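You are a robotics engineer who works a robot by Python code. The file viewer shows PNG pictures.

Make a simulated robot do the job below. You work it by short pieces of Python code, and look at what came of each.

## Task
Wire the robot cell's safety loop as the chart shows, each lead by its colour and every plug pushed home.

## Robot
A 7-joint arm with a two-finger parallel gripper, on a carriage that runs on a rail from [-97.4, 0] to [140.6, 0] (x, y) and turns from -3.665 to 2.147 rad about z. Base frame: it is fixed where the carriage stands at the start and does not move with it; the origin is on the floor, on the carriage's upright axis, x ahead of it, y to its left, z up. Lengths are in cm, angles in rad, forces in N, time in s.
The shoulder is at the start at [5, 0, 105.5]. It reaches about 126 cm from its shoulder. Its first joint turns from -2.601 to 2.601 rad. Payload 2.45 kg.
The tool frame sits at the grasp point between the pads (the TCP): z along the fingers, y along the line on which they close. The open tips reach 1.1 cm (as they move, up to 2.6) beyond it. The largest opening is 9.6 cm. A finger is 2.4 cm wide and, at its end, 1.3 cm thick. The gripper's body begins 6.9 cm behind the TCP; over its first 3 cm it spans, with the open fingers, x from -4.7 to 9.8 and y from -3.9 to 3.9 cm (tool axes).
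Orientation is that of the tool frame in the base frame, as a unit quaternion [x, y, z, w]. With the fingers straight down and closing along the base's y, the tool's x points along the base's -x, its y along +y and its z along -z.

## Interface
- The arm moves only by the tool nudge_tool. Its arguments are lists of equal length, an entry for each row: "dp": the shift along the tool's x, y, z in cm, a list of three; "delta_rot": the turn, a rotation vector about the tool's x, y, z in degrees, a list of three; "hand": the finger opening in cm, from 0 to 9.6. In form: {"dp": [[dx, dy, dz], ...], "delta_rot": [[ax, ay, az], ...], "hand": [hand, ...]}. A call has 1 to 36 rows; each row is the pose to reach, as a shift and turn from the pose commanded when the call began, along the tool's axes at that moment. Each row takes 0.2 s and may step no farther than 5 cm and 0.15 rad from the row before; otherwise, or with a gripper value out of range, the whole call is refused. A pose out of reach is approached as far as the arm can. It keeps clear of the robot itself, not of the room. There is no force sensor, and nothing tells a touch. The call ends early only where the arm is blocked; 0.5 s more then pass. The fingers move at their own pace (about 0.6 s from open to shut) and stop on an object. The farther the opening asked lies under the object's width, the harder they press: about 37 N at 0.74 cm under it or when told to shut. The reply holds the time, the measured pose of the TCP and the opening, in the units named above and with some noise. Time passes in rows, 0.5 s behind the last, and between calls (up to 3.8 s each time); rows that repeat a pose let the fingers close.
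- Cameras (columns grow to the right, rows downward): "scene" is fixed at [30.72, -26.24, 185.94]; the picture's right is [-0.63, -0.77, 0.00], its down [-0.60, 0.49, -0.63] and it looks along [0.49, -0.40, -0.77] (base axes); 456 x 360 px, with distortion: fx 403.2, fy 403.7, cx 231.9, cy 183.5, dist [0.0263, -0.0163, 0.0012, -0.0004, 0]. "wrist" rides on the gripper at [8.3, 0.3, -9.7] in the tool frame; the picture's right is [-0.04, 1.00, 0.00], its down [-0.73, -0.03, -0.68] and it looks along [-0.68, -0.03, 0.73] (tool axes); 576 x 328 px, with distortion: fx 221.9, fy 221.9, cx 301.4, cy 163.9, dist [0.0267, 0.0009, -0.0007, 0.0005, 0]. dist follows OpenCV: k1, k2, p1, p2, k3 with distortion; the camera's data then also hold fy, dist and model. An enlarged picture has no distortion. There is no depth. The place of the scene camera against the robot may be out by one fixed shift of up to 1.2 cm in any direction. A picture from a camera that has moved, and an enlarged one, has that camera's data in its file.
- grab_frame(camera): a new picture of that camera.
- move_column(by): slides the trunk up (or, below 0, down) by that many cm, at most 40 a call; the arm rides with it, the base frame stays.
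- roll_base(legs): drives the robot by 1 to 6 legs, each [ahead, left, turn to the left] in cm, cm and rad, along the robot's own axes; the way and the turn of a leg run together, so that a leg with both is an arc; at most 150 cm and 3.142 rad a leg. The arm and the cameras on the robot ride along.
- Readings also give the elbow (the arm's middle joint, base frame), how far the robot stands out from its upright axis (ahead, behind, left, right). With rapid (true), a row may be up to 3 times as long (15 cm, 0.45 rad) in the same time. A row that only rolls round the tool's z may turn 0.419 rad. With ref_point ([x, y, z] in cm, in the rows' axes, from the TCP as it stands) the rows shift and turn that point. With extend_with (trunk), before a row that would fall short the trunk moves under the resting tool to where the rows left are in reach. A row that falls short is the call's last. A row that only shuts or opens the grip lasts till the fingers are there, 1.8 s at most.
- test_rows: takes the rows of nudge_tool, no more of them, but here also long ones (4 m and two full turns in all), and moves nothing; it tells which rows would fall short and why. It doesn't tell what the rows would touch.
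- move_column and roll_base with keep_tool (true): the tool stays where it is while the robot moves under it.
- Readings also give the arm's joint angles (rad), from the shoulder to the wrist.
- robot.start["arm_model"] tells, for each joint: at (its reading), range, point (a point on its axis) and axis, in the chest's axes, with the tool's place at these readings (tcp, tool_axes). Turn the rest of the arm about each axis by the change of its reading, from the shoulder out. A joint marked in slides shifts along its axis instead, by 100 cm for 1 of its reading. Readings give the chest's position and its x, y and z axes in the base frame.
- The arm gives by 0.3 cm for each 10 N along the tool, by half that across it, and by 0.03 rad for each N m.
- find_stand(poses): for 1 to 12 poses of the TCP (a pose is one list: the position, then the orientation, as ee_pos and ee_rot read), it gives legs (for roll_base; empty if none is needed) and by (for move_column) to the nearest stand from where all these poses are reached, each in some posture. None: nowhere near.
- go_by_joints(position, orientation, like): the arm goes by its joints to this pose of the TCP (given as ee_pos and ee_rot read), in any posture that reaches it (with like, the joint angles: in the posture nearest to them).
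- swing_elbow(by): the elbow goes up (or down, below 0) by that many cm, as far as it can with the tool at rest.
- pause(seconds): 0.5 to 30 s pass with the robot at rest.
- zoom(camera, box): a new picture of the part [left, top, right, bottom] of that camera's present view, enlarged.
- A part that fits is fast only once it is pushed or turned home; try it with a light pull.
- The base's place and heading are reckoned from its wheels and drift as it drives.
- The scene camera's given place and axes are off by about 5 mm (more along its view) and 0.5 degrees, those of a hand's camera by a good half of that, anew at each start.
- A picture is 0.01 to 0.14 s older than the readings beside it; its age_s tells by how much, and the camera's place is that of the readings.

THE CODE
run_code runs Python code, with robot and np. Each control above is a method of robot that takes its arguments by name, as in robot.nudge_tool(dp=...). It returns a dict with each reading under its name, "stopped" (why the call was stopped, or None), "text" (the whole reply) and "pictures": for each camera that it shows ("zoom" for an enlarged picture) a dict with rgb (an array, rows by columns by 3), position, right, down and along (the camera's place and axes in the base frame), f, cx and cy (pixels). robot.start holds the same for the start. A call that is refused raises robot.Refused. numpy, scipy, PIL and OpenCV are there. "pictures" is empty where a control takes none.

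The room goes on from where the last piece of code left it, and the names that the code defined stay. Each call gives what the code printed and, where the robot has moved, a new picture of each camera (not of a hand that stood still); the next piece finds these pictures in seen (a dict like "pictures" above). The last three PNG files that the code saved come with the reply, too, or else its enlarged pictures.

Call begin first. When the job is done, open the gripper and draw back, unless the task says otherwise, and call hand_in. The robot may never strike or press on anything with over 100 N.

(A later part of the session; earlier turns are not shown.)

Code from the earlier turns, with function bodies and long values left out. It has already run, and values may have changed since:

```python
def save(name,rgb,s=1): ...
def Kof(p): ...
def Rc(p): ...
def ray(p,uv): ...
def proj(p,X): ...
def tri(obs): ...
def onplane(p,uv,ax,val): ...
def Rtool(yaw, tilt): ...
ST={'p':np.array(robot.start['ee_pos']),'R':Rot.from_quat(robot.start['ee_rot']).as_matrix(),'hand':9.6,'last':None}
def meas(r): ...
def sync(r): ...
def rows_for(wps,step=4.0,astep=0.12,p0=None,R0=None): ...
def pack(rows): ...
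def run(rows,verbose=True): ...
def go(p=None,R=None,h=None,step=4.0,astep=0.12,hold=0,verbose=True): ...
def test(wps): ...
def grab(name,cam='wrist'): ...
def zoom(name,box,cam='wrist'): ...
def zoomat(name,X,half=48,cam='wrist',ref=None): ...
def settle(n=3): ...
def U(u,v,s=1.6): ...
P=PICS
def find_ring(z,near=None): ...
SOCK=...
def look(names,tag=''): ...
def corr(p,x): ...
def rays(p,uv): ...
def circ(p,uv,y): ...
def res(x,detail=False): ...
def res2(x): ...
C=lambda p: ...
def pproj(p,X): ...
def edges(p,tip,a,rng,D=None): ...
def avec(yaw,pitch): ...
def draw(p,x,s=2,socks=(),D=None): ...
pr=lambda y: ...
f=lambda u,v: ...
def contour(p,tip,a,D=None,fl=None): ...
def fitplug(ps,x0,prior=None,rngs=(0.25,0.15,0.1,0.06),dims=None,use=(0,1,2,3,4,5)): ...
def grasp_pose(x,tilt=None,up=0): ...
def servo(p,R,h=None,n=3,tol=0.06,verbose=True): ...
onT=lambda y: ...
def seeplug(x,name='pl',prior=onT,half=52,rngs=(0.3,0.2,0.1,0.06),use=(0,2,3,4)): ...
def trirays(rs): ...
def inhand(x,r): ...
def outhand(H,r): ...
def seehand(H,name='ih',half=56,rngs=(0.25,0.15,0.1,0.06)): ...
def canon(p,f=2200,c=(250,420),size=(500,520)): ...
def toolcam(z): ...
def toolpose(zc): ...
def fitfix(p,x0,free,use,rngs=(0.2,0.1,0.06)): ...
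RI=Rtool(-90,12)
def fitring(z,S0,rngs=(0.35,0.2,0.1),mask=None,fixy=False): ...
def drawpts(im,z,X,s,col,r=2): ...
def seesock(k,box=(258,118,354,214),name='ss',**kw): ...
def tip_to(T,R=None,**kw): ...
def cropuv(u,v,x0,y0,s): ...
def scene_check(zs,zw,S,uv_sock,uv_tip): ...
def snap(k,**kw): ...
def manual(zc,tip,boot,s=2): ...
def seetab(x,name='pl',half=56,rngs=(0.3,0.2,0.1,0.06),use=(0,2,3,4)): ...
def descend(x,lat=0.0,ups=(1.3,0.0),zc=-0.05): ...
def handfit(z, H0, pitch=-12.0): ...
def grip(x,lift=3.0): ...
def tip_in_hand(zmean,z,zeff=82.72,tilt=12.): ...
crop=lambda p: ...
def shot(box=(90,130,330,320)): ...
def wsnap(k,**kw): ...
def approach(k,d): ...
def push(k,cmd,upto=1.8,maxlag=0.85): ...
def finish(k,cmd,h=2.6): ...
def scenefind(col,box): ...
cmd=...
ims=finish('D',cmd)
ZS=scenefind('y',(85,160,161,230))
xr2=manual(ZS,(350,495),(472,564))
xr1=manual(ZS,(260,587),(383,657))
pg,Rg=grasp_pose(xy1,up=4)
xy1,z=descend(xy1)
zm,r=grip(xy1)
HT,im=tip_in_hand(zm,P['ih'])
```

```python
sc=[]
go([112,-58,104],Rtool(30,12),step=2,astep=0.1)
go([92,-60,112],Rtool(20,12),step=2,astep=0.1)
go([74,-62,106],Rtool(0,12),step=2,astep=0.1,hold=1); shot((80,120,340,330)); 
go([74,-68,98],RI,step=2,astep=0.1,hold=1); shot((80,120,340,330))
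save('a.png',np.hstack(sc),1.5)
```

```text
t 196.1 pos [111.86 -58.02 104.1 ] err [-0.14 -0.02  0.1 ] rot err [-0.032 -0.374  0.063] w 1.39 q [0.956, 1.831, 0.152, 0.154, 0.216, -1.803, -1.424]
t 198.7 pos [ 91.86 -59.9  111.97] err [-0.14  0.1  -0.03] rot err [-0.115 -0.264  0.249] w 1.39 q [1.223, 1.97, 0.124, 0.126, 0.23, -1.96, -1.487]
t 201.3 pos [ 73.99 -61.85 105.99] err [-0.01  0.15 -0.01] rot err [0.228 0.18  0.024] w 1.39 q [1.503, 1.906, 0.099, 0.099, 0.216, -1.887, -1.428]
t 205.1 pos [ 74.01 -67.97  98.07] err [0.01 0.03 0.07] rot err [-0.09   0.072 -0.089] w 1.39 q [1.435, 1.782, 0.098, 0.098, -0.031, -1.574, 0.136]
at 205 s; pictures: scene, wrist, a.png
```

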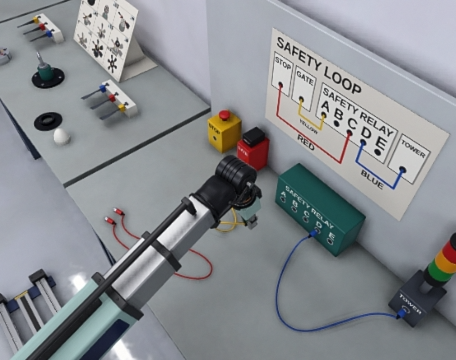

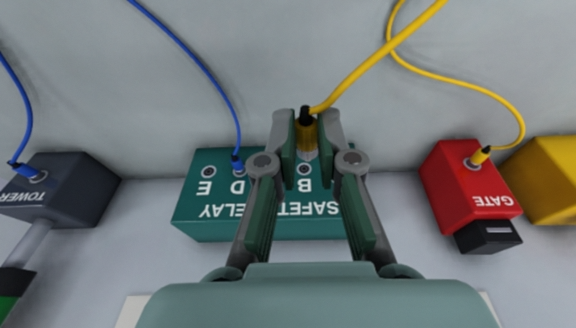

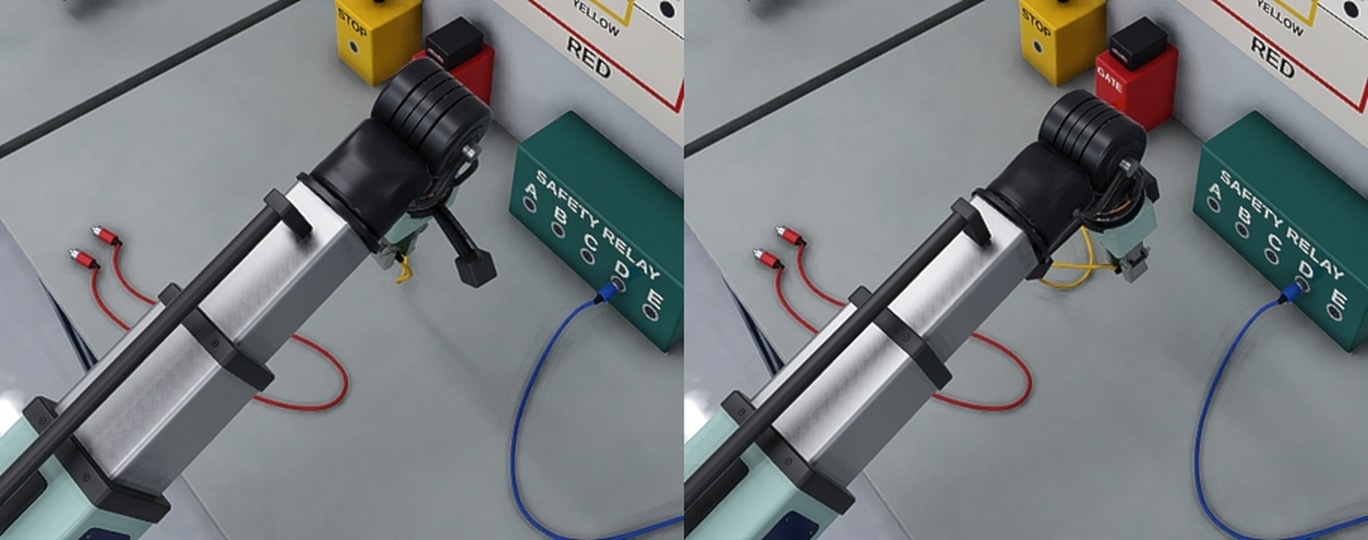

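```python
tip_to(SOCK['A']+[0,6,2],step=2)
tip_to(SOCK['A']+[0,3,0],step=2,hold=2)
d,im,z=seesock('A'); save('a.png',im); print(tip_in_hand(zm,P['ss'])[0])
```

```text
t 206.8 pos [ 78.08 -76.18  91.12] err [-0.132  0.225  0.008] rot err [-0.09   0.072 -0.089] w 1.39 q [1.396, 1.665, 0.136, 0.136, -0.038, -1.459, 0.178]
t 207.7 pos [ 78.14 -79.34  89.12] err [-0.072  0.065  0.008] rot err [-0.09   0.072 -0.089] w 1.39 q [1.401, 1.634, 0.15, 0.152, -0.037, -1.429, 0.173]
A S [ 78.281 -85.894  86.956] dS [ 0.076 -0.013 -0.092] (144, 144) socket - tip [ 0.035 -2.955 -0.078] tool-cmd [ 0.036 -0.06  -0.01 ]
HT [-2.94  -0.042  2.742] (26, 0.0127)
[-2.94  -0.042  2.742]
at 208 s; pictures: scene, wrist, a.png
```

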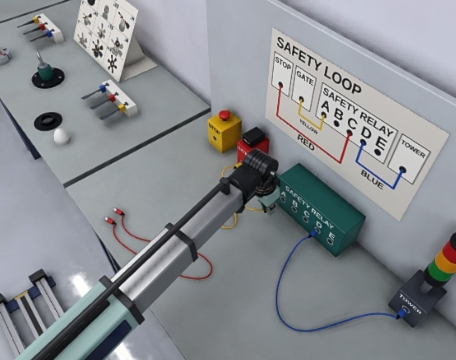

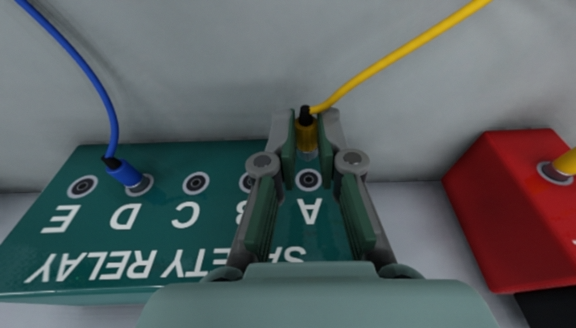

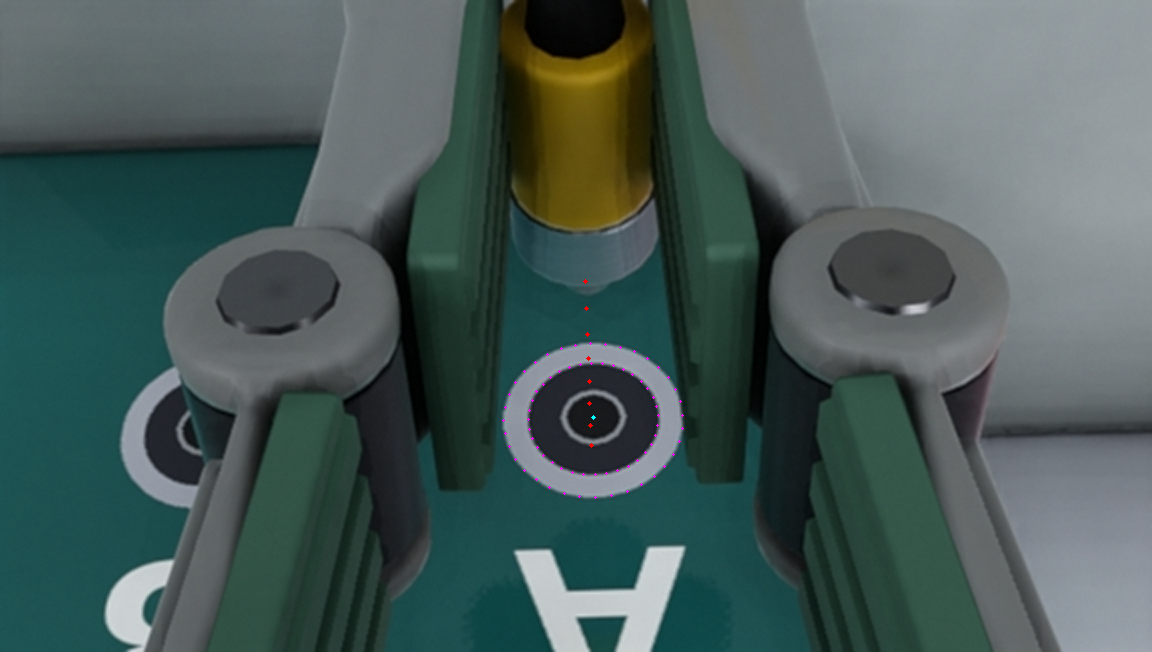

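```python
d,cmd,ims=approach('A',d); save('a.png',np.hstack(ims))
if d[1]>0.08 and abs(d[0])<0.12:
    d,cmd,ims=push('A',cmd); save('b.png',np.hstack(ims))
```

```text
t 208.7 pos [ 78.21 -81.14  89.  ] err [-0.037  0.02  -0.034] rot err [-0.09   0.072 -0.089] w 1.39 q [1.405, 1.632, 0.159, 0.161, -0.037, -1.426, 0.169]
A S [ 78.175 -85.755  86.966] dS [-0.03   0.126 -0.083] (110, 130) socket - tip [ 0.009 -1.216  0.051] tool-cmd [-0.069  0.095 -0.052]
t 209.7 pos [ 78.28 -81.97  88.96] err [ 0.025  0.056 -0.125] rot err [-0.09   0.072 -0.089] w 1.39 q [1.405, 1.632, 0.164, 0.164, -0.037, -1.426, 0.169]
A S [ 78.221 -85.66   86.946] dS [ 0.016  0.221 -0.102] (77, 96) socket - tip [-0.082 -0.321  0.001] tool-cmd [ 0.058  0.16  -0.073]
t 210.8 pos [ 78.13 -82.64  89.15] err [-0.059  0.256  0.064] rot err [ 0.232  0.072 -0.089] w 1.39 q [1.408, 1.63, 0.168, 0.168, -0.035, -1.429, 0.166]
A S [ 78.182 -85.732  87.125] dS [-0.023  0.149  0.076] (67, 74) socket - tip [0.011 0.323 0.064] tool-cmd [-0.013  0.303  0.061]
cmd 0.55 seen 0.3234818727815423
t 211.5 pos [ 78.13 -82.9   89.14] err [-0.059  0.316  0.054] rot err [0.313 0.008 0.081] w 1.39 q [1.41, 1.63, 0.169, 0.169, -0.033, -1.433, 0.164]
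A S [ 78.263 -86.051  86.966] dS [ 0.058 -0.17  -0.082] (66, 79) socket - tip [ 0.007  0.368 -0.018] tool-cmd [ 0.068  0.254 -0.006]
cmd 0.87 seen 0.37
t 212.2 pos [ 78.24 -83.    89.01] err [ 0.051  0.536 -0.076] rot err [ 0.716  0.072 -0.089] w 1.39 q [1.41, 1.63, 0.169, 0.171, -0.033, -1.438, 0.164]
A S [ 78.111 -85.951  86.968] dS [-0.094 -0.07  -0.081] (60, 71) socket - tip [ 0.007  0.499 -0.012] tool-cmd [-0.079  0.532  0.006]
cmd 1.19 seen 0.5
t 212.9 pos [ 78.18 -83.31  89.21] err [-0.009  0.546  0.124] rot err [ 0.716  0.072 -0.089] w 1.39 q [1.41, 1.63, 0.171, 0.173, -0.033, -1.435, 0.164]
A S [ 78.196 -85.931  86.935] dS [-0.009 -0.049 -0.113] (53, 61) socket - tip [ 0.005  0.856 -0.044] tool-cmd [ 0.01   0.524 -0.007]
cmd 1.51 seen 0.86
t 213.6 pos [ 78.18 -83.33  89.23] err [-0.009  0.816  0.144] rot err [ 0.885 -0.081  0.008] w 1.39 q [1.41, 1.63, 0.173, 0.173, -0.031, -1.44, 0.164]
A S [ 78.194 -86.108  86.797] dS [-0.011 -0.226 -0.252] (53, 60) socket - tip [-0.     0.814 -0.073] tool-cmd [ 0.01   0.666 -0.094]
cmd 1.8 seen 0.81
at 214 s; pictures: scene, wrist, a.png, b.png
```

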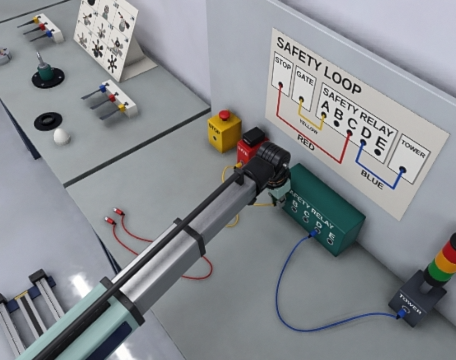

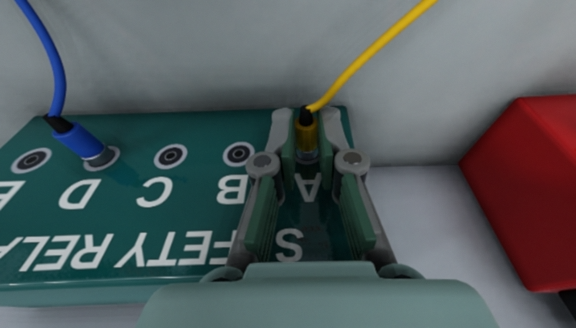

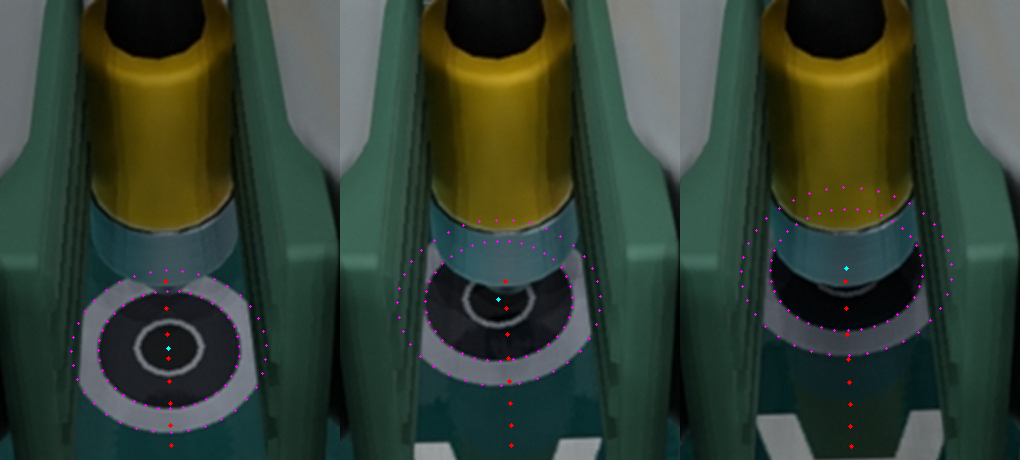

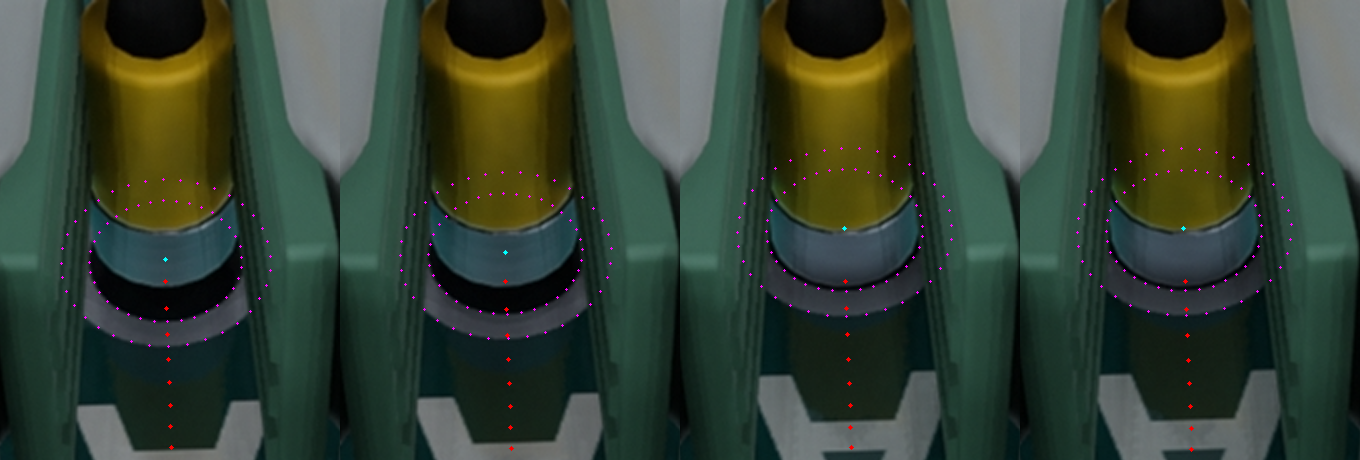

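```python
ims=finish('A',cmd); save('a.png',np.hstack(ims))
go(ST['p']+[0,0.5,6],step=1.5)
go([80,-70,101],Rtool(-60,10),step=3,hold=1)
pg,Rg=grasp_pose(xr1,up=4)
go(pg+[0,0,9],Rg,2.6,step=3); go(pg,step=2,hold=2)
xr1,z=seetab(xr1,half=70,rngs=(0.6,0.45,0.3,0.2,0.1,0.06)); save('b.png',draw(z,xr1))
```

```text
t 214.9 pos [ 78.17 -83.27  89.17] err [-0.019 -0.274  0.084] rot err [-0.421 -0.064  0.17 ] w 1.39 q [1.41, 1.63, 0.169, 0.169, -0.033, -1.417, 0.162]
A S [ 78.272 -85.913  86.965] dS [ 0.067 -0.032 -0.083] (53, 64) socket - tip [-0.     0.837 -0.057] tool-cmd [ 0.071 -0.269 -0.013]
t 216.0 pos [ 78.17 -83.31  89.21] err [-0.019  0.586  0.124] rot err [0.635 0.025 0.242] w 1.39 q [1.412, 1.63, 0.171, 0.173, -0.031, -1.435, 0.161]
A S [ 78.266 -85.881  87.019] dS [ 0.061  0.001 -0.03 ] (53, 61) socket - tip [ 0.001  0.823 -0.069] tool-cmd [0.075 0.648 0.099]
t 216.7 pos [ 78.17 -83.29  89.19] err [-0.019  0.056  0.104] rot err [0.071 0.089 0.072] w 1.39 q [1.41, 1.63, 0.169, 0.171, -0.033, -1.426, 0.162]
t 217.9 pos [ 78.05 -83.28  89.07] err [-0.139  0.066 -0.016] rot err [0.071 0.089 0.072] w 2.57 q [1.41, 1.63, 0.169, 0.171, -0.033, -1.424, 0.162]
A S [ 78.166 -85.915  86.983] dS [-0.039 -0.033 -0.066] (93, 108) socket - tip [0.067 0.909 0.037] tool-cmd [-0.094 -0.005 -0.07 ]
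t 219.4 pos [ 78.14 -82.77  95.07] err [-0.049  0.076 -0.016] rot err [0.071 0.089 0.072] w 2.57 q [1.41, 1.705, 0.171, 0.171, -0.033, -1.499, 0.161]
t 220.9 pos [ 79.94 -69.99 100.93] err [-0.06  0.01 -0.07] rot err [-0.113  0.131  0.01 ] w 2.57 q [1.384, 1.813, 0.119, 0.12, 0.056, -1.646, -0.326]
t 223.9 pos [106.87 -41.96  97.72] err [-0.095  0.102 -0.071] rot err [0.088 0.247 0.106] w 2.57 q [0.862, 1.799, 0.065, 0.066, 0.194, -1.723, -1.166]
t 225.3 pos [106.83 -42.1   88.83] err [-0.135 -0.038  0.039] rot err [0.208 0.152 0.228] w 2.57 q [0.862, 1.648, 0.058, 0.059, 0.195, -1.576, -1.196]
plug [110.148 -40.711  82.62 ] 17.82 (60, 0.0207) in tool [-2.241 -0.098  6.769] tool-cmd [-0.218  0.207 -0.009]
at 225 s; pictures: scene, wrist, a.png, b.png
```

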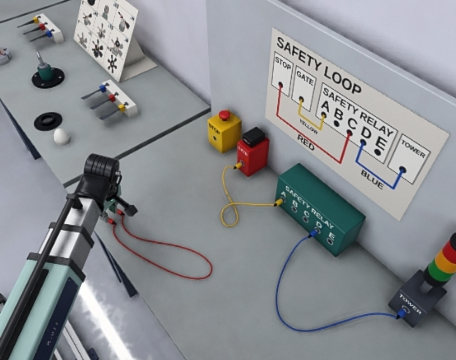

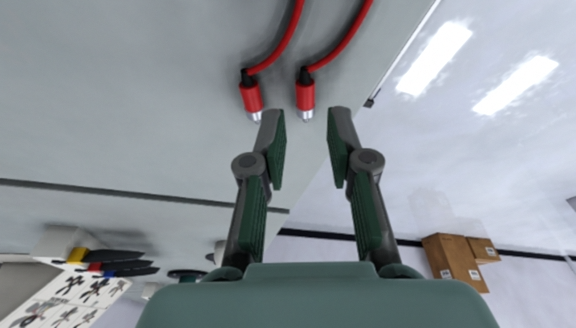

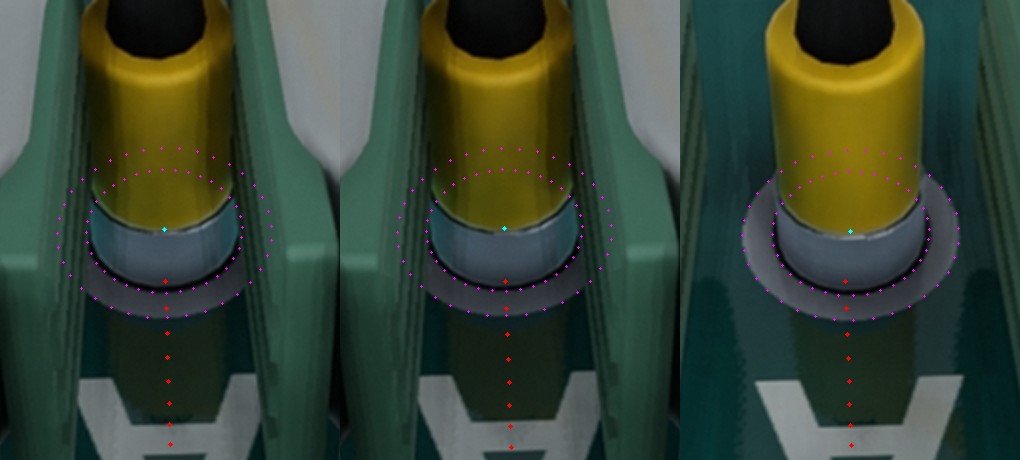

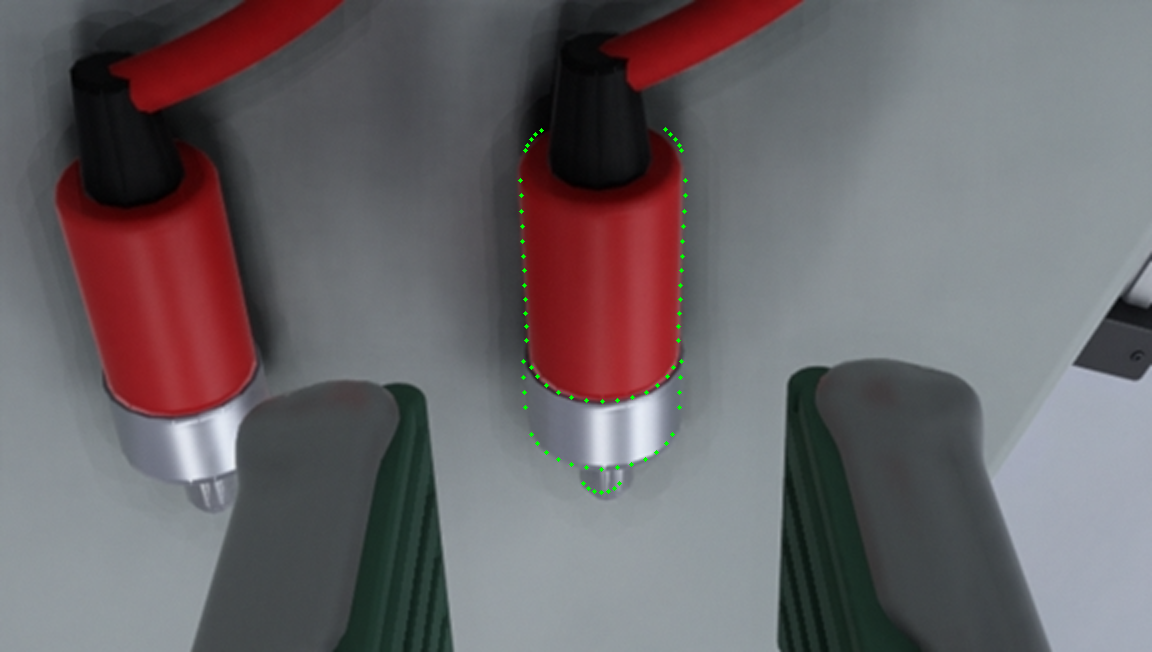

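```python
xr1[3]=np.radians(18.6)
xr1,z=descend(xr1); im0=draw(z,xr1,1)
zm,r=grip(xr1)
HT,im=tip_in_hand(zm,P['ih'])
save('a.png',np.hstack([crop(P['ih0']),crop(P['ih'])])); save('b.png',im); save('c.png',im0)
```

```text
t 226.4 pos [106.84 -41.91  86.02] err [-0.102  0.16  -0.021] rot err [0.101 0.144 0.055] w 2.57 q [0.862, 1.6, 0.058, 0.058, 0.194, -1.525, -1.189]
plug [110.254 -40.742  82.62 ] 18.47 (60, 0.0125) in tool [-2.898  0.002  4.157] tool-cmd [-0.18   0.131  0.05 ]
t 227.7 pos [106.86 -42.02  84.84] err [-0.148 -0.004  0.099] rot err [-0.114  0.121  0.033] w 2.57 q [0.86, 1.58, 0.056, 0.058, 0.192, -1.499, -1.185]
plug [110.421 -40.618  82.62 ] 18.82 (60, 0.0128) in tool [-3.205  0.001  3.053] tool-cmd [-0.162  0.207  0.202]
t 229.3 pos [106.85 -42.03  84.82] err [-0.158 -0.014  0.079] rot err [-0.132  0.234  0.035] w 1.4 q [0.86, 1.58, 0.056, 0.058, 0.19, -1.501, -1.183]
z readings [84.84  84.943 84.82  84.927] 84.88248683392933
t 230.4 pos [106.87 -42.04  87.7 ] err [-0.138 -0.024 -0.041] rot err [-0.114  0.121  0.033] w 1.4 q [0.86, 1.628, 0.058, 0.058, 0.192, -1.548, -1.176]
HT [-3.079  0.03   2.865] (26, 0.0109)
at 230 s; pictures: scene, wrist, a.png, b.png, c.png
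```

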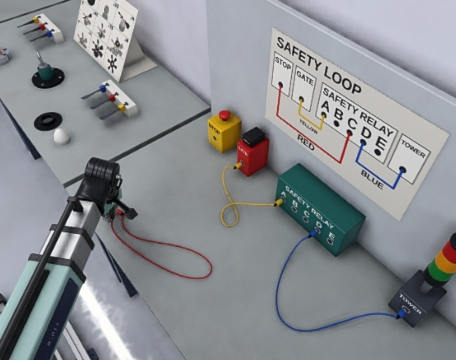

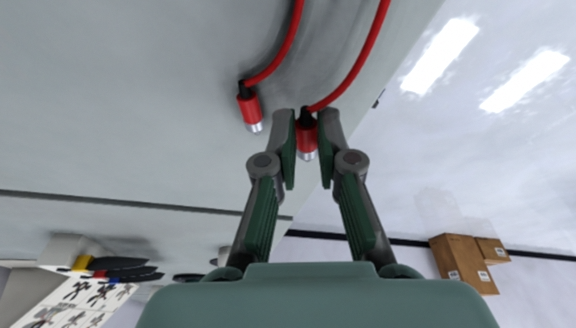

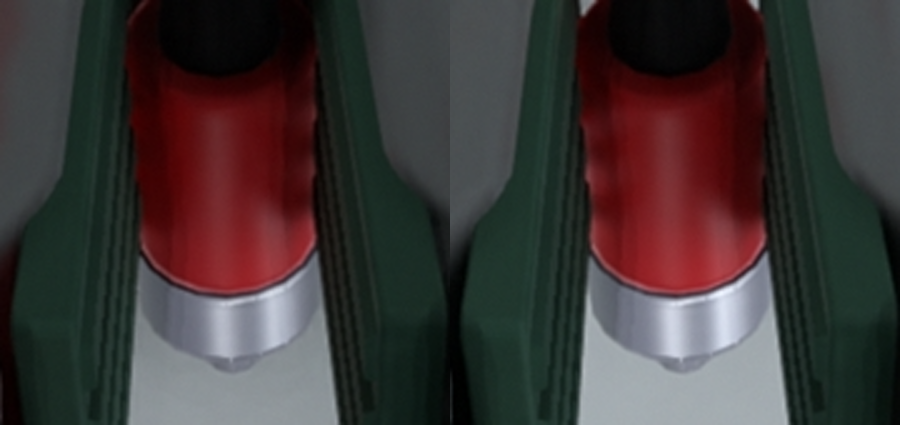

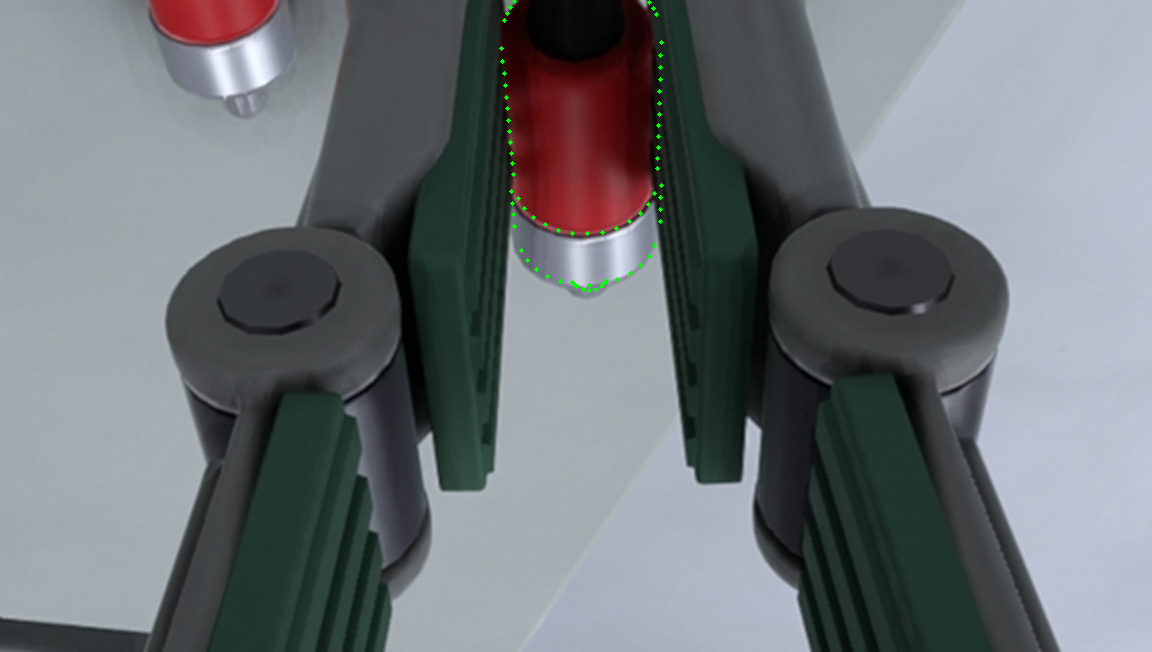

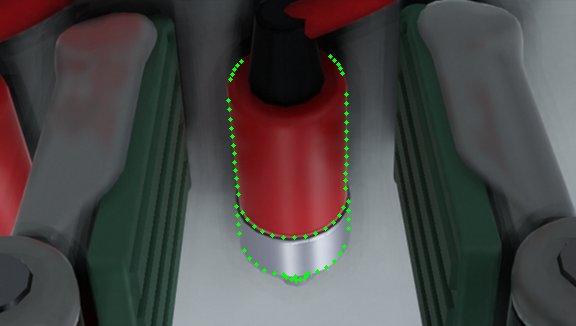

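```python
HT=np.array([-3.06,0.0,2.80]); sc=[]
go([110,-48,98],Rtool(10,12),step=2,astep=0.1)
go([113,-62,100],Rtool(-30,12),step=2,astep=0.1,hold=1); shot((70,110,330,320))
go([113,-72,94],RI,step=2,astep=0.1)
tip_to(SOCK['STOP']+[0,3,0],step=2,hold=2); shot((70,110,330,320))
save('b.png',np.hstack(sc),1.5)
d,im,z=seesock('STOP'); save('a.png',im)
z=zoomat('s',SOCK['STOP']+[0,2,0],38,'scene'); save('c.png',z['rgb'][120:240,150:302],6)
```

```text
t 232.3 pos [109.77 -47.98  97.94] err [-0.23  0.02 -0.06] rot err [-0.018  0.017  0.033] w 1.4 q [0.883, 1.784, 0.093, 0.094, 0.182, -1.679, -1.028]
t 234.4 pos [112.91 -62.02 100.06] err [-0.09 -0.02  0.06] rot err [-0.1    0.015 -0.096] w 1.4 q [0.941, 1.78, 0.148, 0.15, 0.082, -1.587, -0.405]
t 237.1 pos [112.85 -72.03  93.89] err [-0.15 -0.03 -0.11] rot err [-0.01   0.17   0.064] w 1.4 q [0.958, 1.686, 0.185, 0.187, -0.12, -1.515, 0.611]
t 238.5 pos [112.51 -79.18  89.28] err [-0.11   0.159  0.104] rot err [0.071 0.089 0.072] w 1.4 q [1.009, 1.627, 0.213, 0.213, -0.112, -1.45, 0.567]
STOP S [112.532 -85.808  86.969] dS [-0.088  0.106 -0.105] (135, 144) socket - tip [ 0.105 -3.124 -0.047] tool-cmd [-0.201  0.224 -0.049]
at 239 s; pictures: scene, wrist, b.png, a.png, c.png
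```

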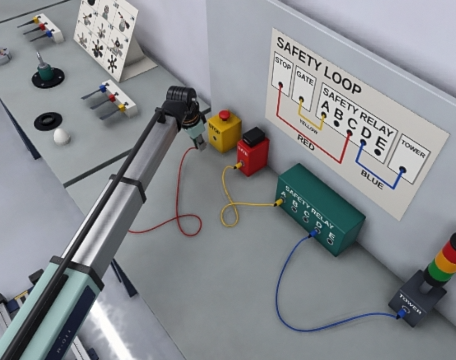

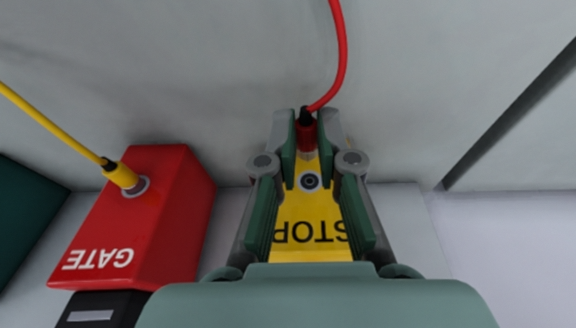

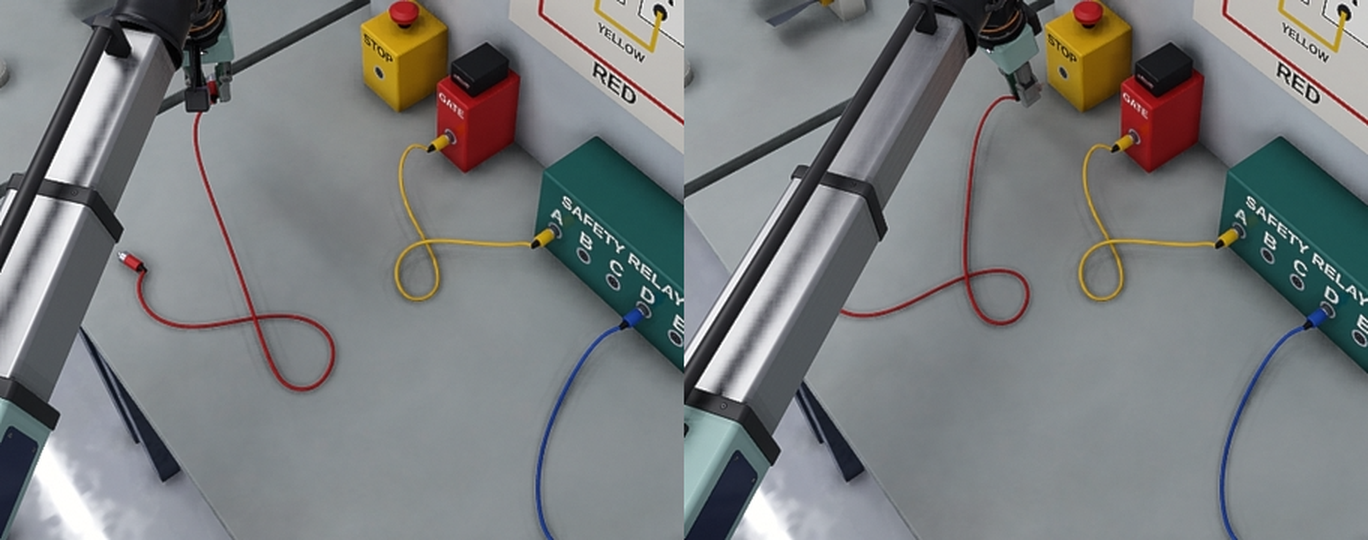

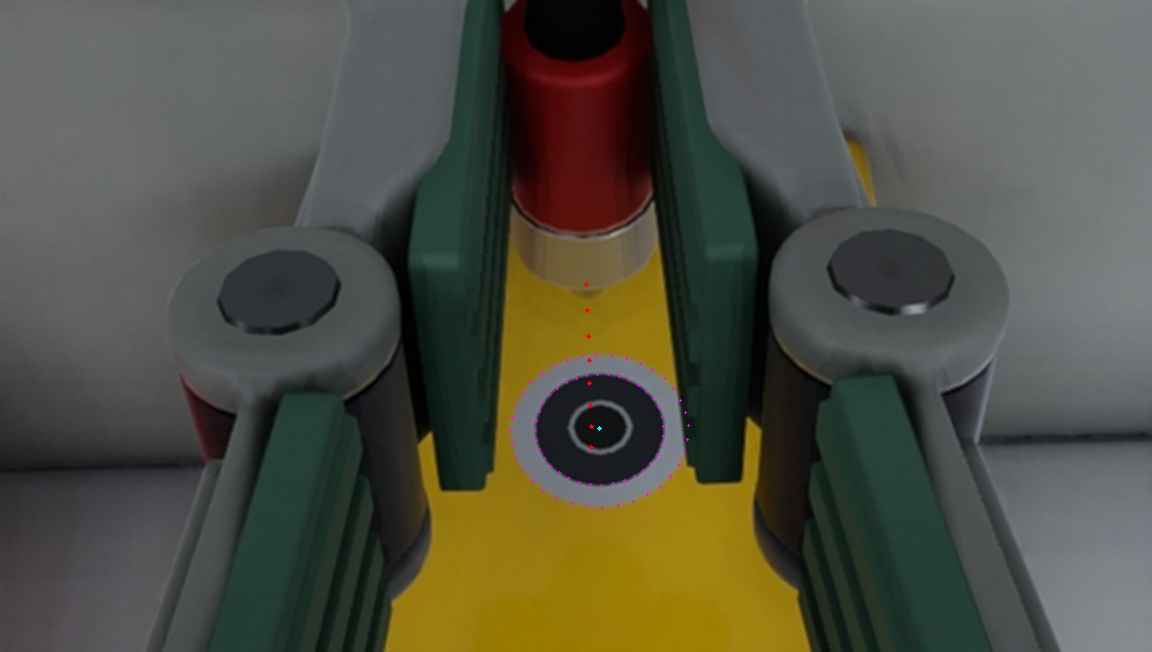

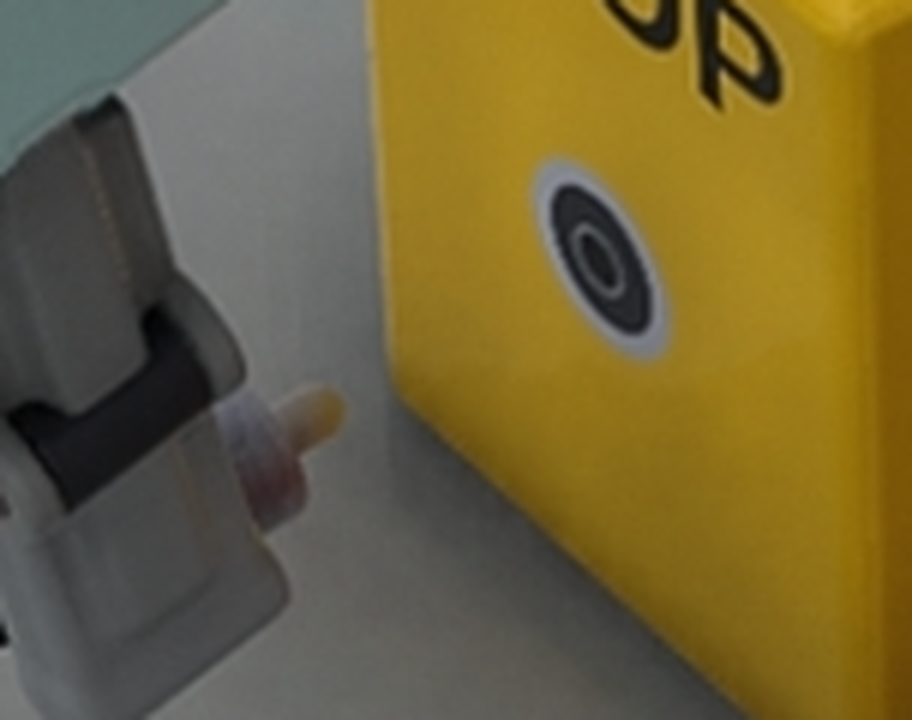

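```python
zw=C(P['ss']); S=fitring(zw,SOCK['STOP'])
dd=scene_check(P['s'],zw,S,cropuv(601,260,150,120,6),cropuv(318,413,150,120,6))
dd=np.clip(dd,-0.12,0.12)*0.6; HT=HT+RI.T@dd; d=d-dd; print(HT)
d,cmd,ims=approach('STOP',d); save('a.png',np.hstack(ims))
if d[1]>0.08 and abs(d[0])<0.12:
    d,cmd,ims=push('STOP',cmd); save('b.png',np.hstack(ims))
```

```text
scene shift [-0.28  -0.264 -0.074] tip ball tri - model [0.01  0.129 0.119] resid [ 0.01  -0.011  0.015]
[-3.004  0.006  2.715]
t 239.6 pos [112.78 -81.31  89.04] err [ 0.061  0.024 -0.017] rot err [0.071 0.089 0.072] w 1.4 q [1.019, 1.623, 0.222, 0.223, -0.11, -1.445, 0.557]
STOP S [112.59  -85.815  86.952] dS [-0.03   0.099 -0.121] (107, 123) socket - tip [-0.1   -1.071  0.06 ] tool-cmd [-0.046  0.091 -0.129]
t 240.8 pos [112.53 -82.1   89.02] err [-0.089 -0.044 -0.097] rot err [-0.01   0.17   0.064] w 1.4 q [1.025, 1.623, 0.225, 0.225, -0.11, -1.447, 0.552]
STOP S [112.578 -85.847  86.889] dS [-0.042  0.067 -0.184] (81, 99) socket - tip [-0.032 -0.354 -0.08 ] tool-cmd [-0.018  0.061 -0.109]
t 242.5 pos [112.52 -82.64  88.93] err [-0.074  0.319 -0.14 ] rot err [0.393 0.106 0.233] w 1.4 q [1.03, 1.621, 0.229, 0.229, -0.106, -1.447, 0.545]
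STOP S [112.524 -86.021  86.822] dS [-0.096 -0.107 -0.252] (69, 85) socket - tip [-0.003  0.159 -0.026] tool-cmd [-0.086  0.269 -0.167]
cmd 0.55 seen 0.15857420794677068
t 243.9 pos [112.58 -82.84  89.  ] err [-0.014  0.439 -0.07 ] rot err [0.474 0.17  0.064] w 1.4 q [1.031, 1.621, 0.229, 0.23, -0.105, -1.45, 0.545]
STOP S [112.647 -85.996  86.915] dS [ 0.027 -0.082 -0.158] (66, 79) socket - tip [-0.006  0.258 -0.059] tool-cmd [ 0.047  0.509 -0.032]
cmd 0.87 seen 0.26
t 244.9 pos [112.57 -82.92  88.99] err [-0.024  0.679 -0.08 ] rot err [ 0.716 -0.055  0.25 ] w 1.4 q [1.033, 1.621, 0.23, 0.23, -0.101, -1.454, 0.541]
STOP S [112.536 -86.154  86.801] dS [-0.084 -0.24  -0.272] (65, 81) socket - tip [-0.009  0.295 -0.114] tool-cmd [-0.077  0.627 -0.078]
cmd 1.19 seen 0.3
at 245 s; pictures: scene, wrist, a.png, b.png
```

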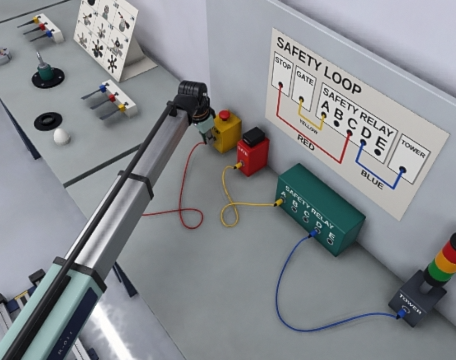

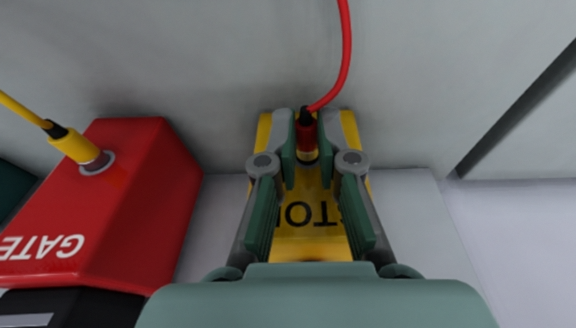

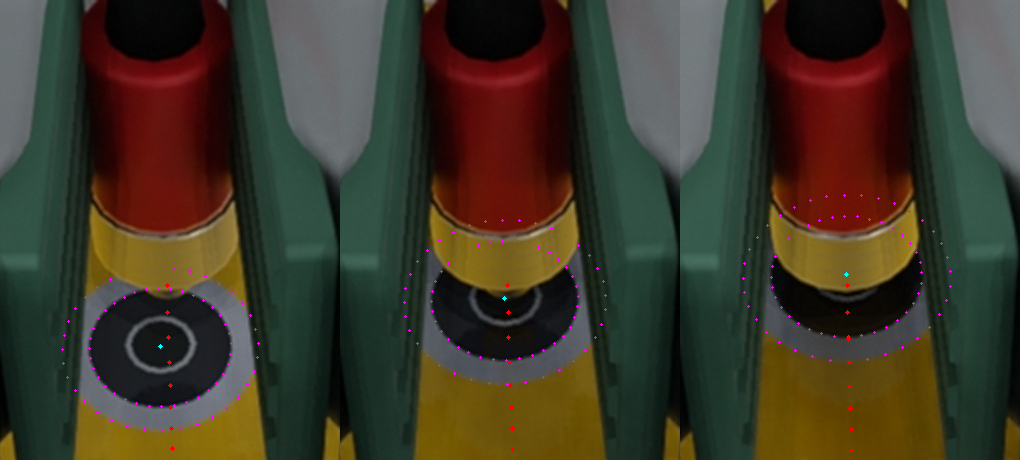

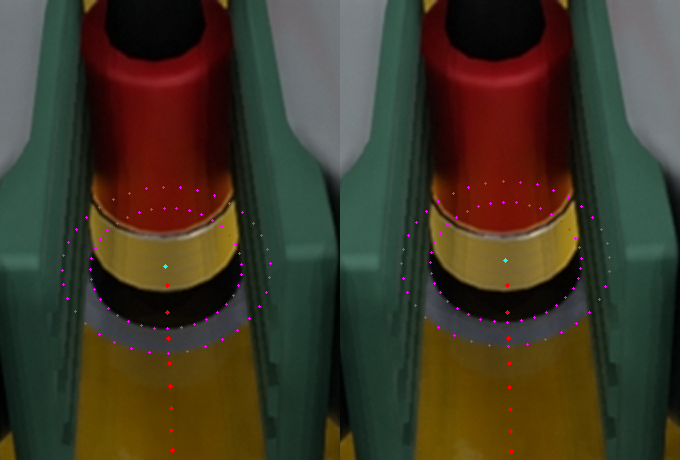

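```python
def push(k,cmd,upto=1.8,maxlag=0.95):
    ims=[]
    while cmd<upto-0.01:
        st=min(0.32,upto-cmd); r=go(ST['p']+[0,-st,0],step=0.32,hold=2); cmd+=st
        d,im=wsnap(k); ims.append(im); dep=d[1]-d[2]/0.74; print('cmd',round(cmd,2),'seen',round(dep,2))
        if r['stopped'] or cmd-dep>maxlag: break
    return d,cmd,ims
d,cmd,ims=push('STOP',cmd,upto=1.85); save('a.png',np.hstack(ims))
```

```text
t 247.0 pos [112.68 -83.33  89.03] err [ 0.086  0.589 -0.04 ] rot err [ 0.716 -0.055  0.25 ] w 1.4 q [1.035, 1.621, 0.232, 0.232, -0.099, -1.454, 0.539]
STOP S [112.589 -86.055  86.967] dS [-0.031 -0.141 -0.107] (60, 78) socket - tip [-0.007  0.782 -0.065] tool-cmd [-0.023  0.559  0.039]
cmd 1.51 seen 0.87
t 248.0 pos [112.69 -83.36  89.05] err [ 0.096  0.879 -0.02 ] rot err [1.208 0.098 0.153] w 1.4 q [1.037, 1.621, 0.234, 0.234, -0.096, -1.461, 0.538]
STOP S [112.74  -86.021  86.909] dS [ 0.12  -0.107 -0.165] (60, 71) socket - tip [-0.014  0.835 -0.03 ] tool-cmd [ 0.145  0.838 -0.019]
cmd 1.83 seen 0.88
at 248 s; pictures: scene, wrist, a.png
```

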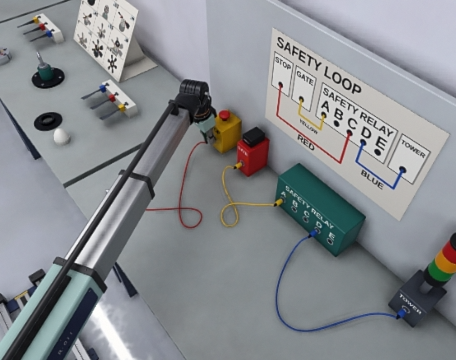

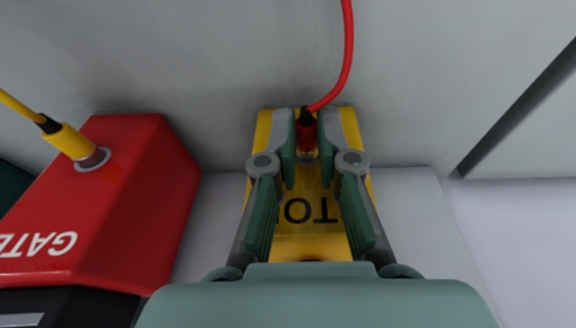

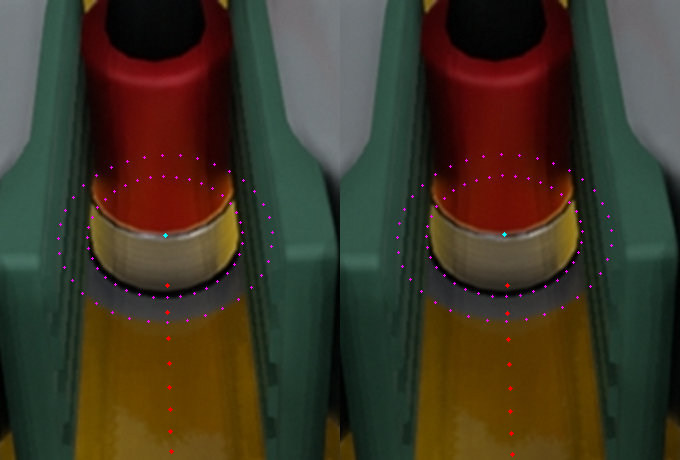

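```python
ims=finish('STOP',cmd); save('a.png',np.hstack(ims))
go(ST['p']+[0,0.8,6],step=1.5)
go([100,-68,104],Rtool(-60,10),step=3)
go([70,-66,104],Rtool(-60,10),step=3,hold=1)
ZS=scenefind('r',(80,160,220,250)); save('b.png',ZS['rgb'],2)
z=zoomat('s',SOCK['STOP']+[-6,2,0],38,'scene'); save('c.png',z['rgb'],2)
```

```text
t 253.5 pos [112.68 -83.3   88.98] err [ 0.086 -0.241 -0.09 ] rot err [-0.179  0.034  0.322] w 1.4 q [1.031, 1.621, 0.229, 0.23, -0.108, -1.436, 0.541]
STOP S [112.497 -86.122  86.848] dS [-0.123 -0.207 -0.226] (56, 76) socket - tip [-0.014  0.739 -0.098] tool-cmd [-0.116 -0.291 -0.104]
t 254.6 pos [112.69 -83.34  89.03] err [ 0.096  0.619 -0.04 ] rot err [0.716 0.106 0.233] w 1.4 q [1.035, 1.621, 0.232, 0.232, -0.101, -1.454, 0.539]
STOP S [112.7   -86.082  87.016] dS [ 0.08  -0.168 -0.058] (57, 71) socket - tip [-0.017  0.807 -0.054] tool-cmd [0.104 0.549 0.073]
t 255.4 pos [112.68 -83.32  89.  ] err [ 0.086  0.089 -0.07 ] rot err [ 0.232 -0.055  0.25 ] w 1.4 q [1.033, 1.621, 0.23, 0.23, -0.103, -1.445, 0.539]
t 256.6 pos [112.46 -83.21  89.01] err [-0.134  0.199 -0.06 ] rot err [-0.01   0.153 -0.097] w 2.56 q [1.033, 1.621, 0.23, 0.23, -0.11, -1.443, 0.546]
STOP S [112.569 -85.846  87.033] dS [-0.051  0.068 -0.041] (95, 106) socket - tip [0.125 0.962 0.058] tool-cmd [-0.145  0.105 -0.064]
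t 258.1 pos [112.53 -82.53  95.11] err [-0.064  0.079  0.04 ] rot err [-0.01   0.153 -0.097] w 2.56 q [1.028, 1.688, 0.229, 0.23, -0.11, -1.51, 0.545]
t 260.3 pos [ 99.9  -67.99 103.84] err [-0.1   0.01 -0.16] rot err [ 0.175 -0.035  0.135] w 2.56 q [1.103, 1.836, 0.147, 0.147, 0.01, -1.663, -0.052]
t 263.1 pos [ 69.84 -65.96 103.97] err [-0.16  0.04 -0.03] rot err [-0.029 -0.18   0.038] w 2.56 q [1.531, 1.876, 0.099, 0.099, 0.086, -1.719, -0.463]
at 264 s; pictures: scene, wrist, a.png, b.png, c.png
```

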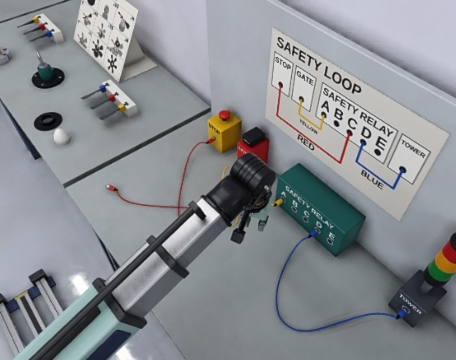

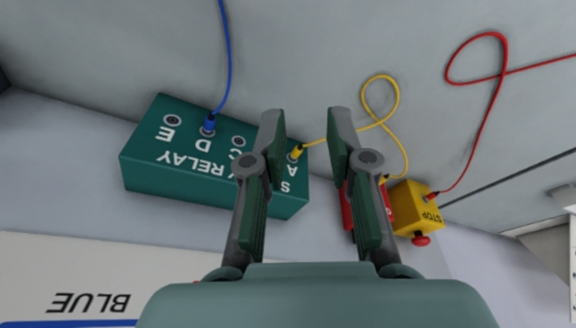

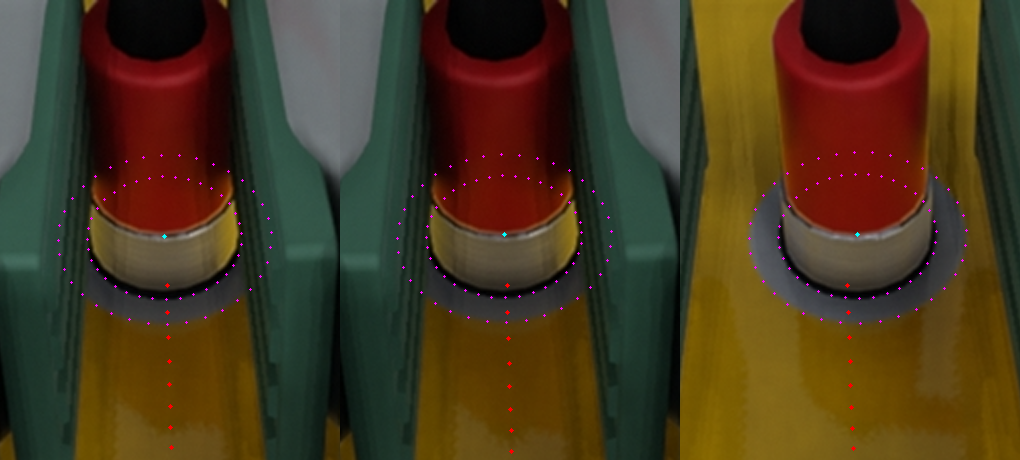

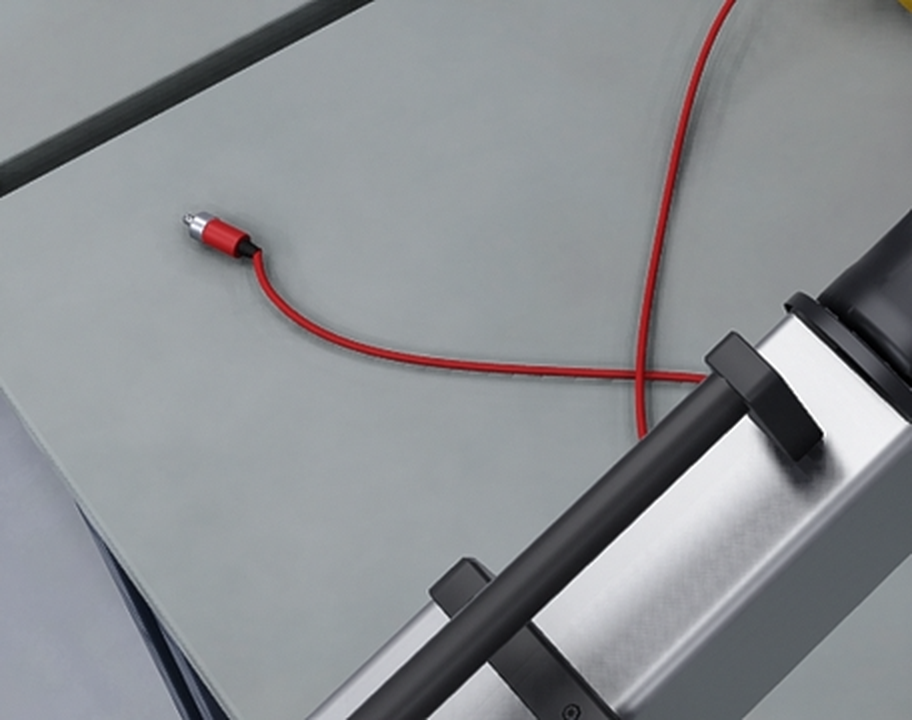

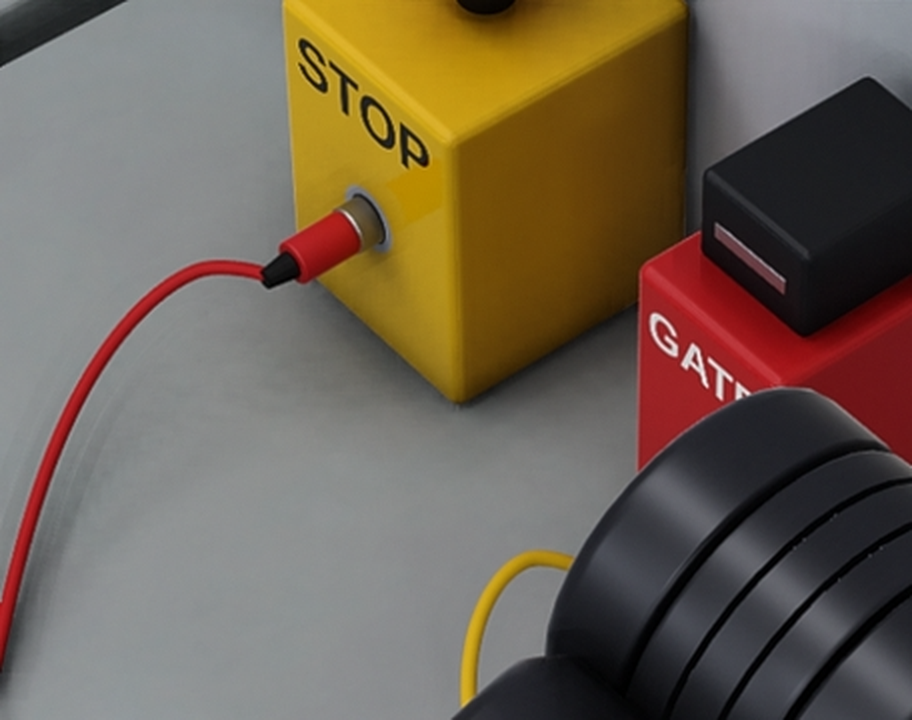

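```python
xr2=manual(ZS,(184,217),(259,253)); print(xr2,np.degrees(xr2[3]))
pg,Rg=grasp_pose(xr2,up=4)
go(pg+[0,0,10],Rg,2.8,step=3); go(pg,step=2,hold=2)
xr2,z=seetab(xr2,half=70,rngs=(0.6,0.45,0.3,0.2,0.1,0.06)); save('a.png',draw(z,xr2))
```

```text
[121.688 -48.445  82.62 ] [117.226 -50.228  82.62 ] 4.805298831681753
[121.686 -48.446  82.62    0.38    0.   ] 21.780864711731112
t 268.9 pos [118.35 -49.76  98.62] err [ 0.018  0.026 -0.171] rot err [-0.322  0.134 -0.249] w 2.8 q [0.812, 1.77, 0.133, 0.133, 0.19, -1.684, -1.155]
t 270.4 pos [118.32 -49.68  88.62] err [-0.012  0.106 -0.171] rot err [-0.267 -0.088 -0.366] w 2.8 q [0.812, 1.632, 0.126, 0.126, 0.192, -1.548, -1.18]
numpy/_core/fromnumeric.py:3860: RuntimeWarning: Mean of empty slice.
  return _methods._mean(a, axis=axis, dtype=dtype,
numpy/_core/_methods.py:144: RuntimeWarning: invalid value encountered in scalar divide
  ret = ret.dtype.type(ret / rcount)
plug [121.686 -48.446  82.62 ] 21.78 (0, nan) in tool [-2.4    0.035  6.709] tool-cmd [-0.113 -0.022 -0.097]
at 270 s; pictures: scene, wrist, a.png
```

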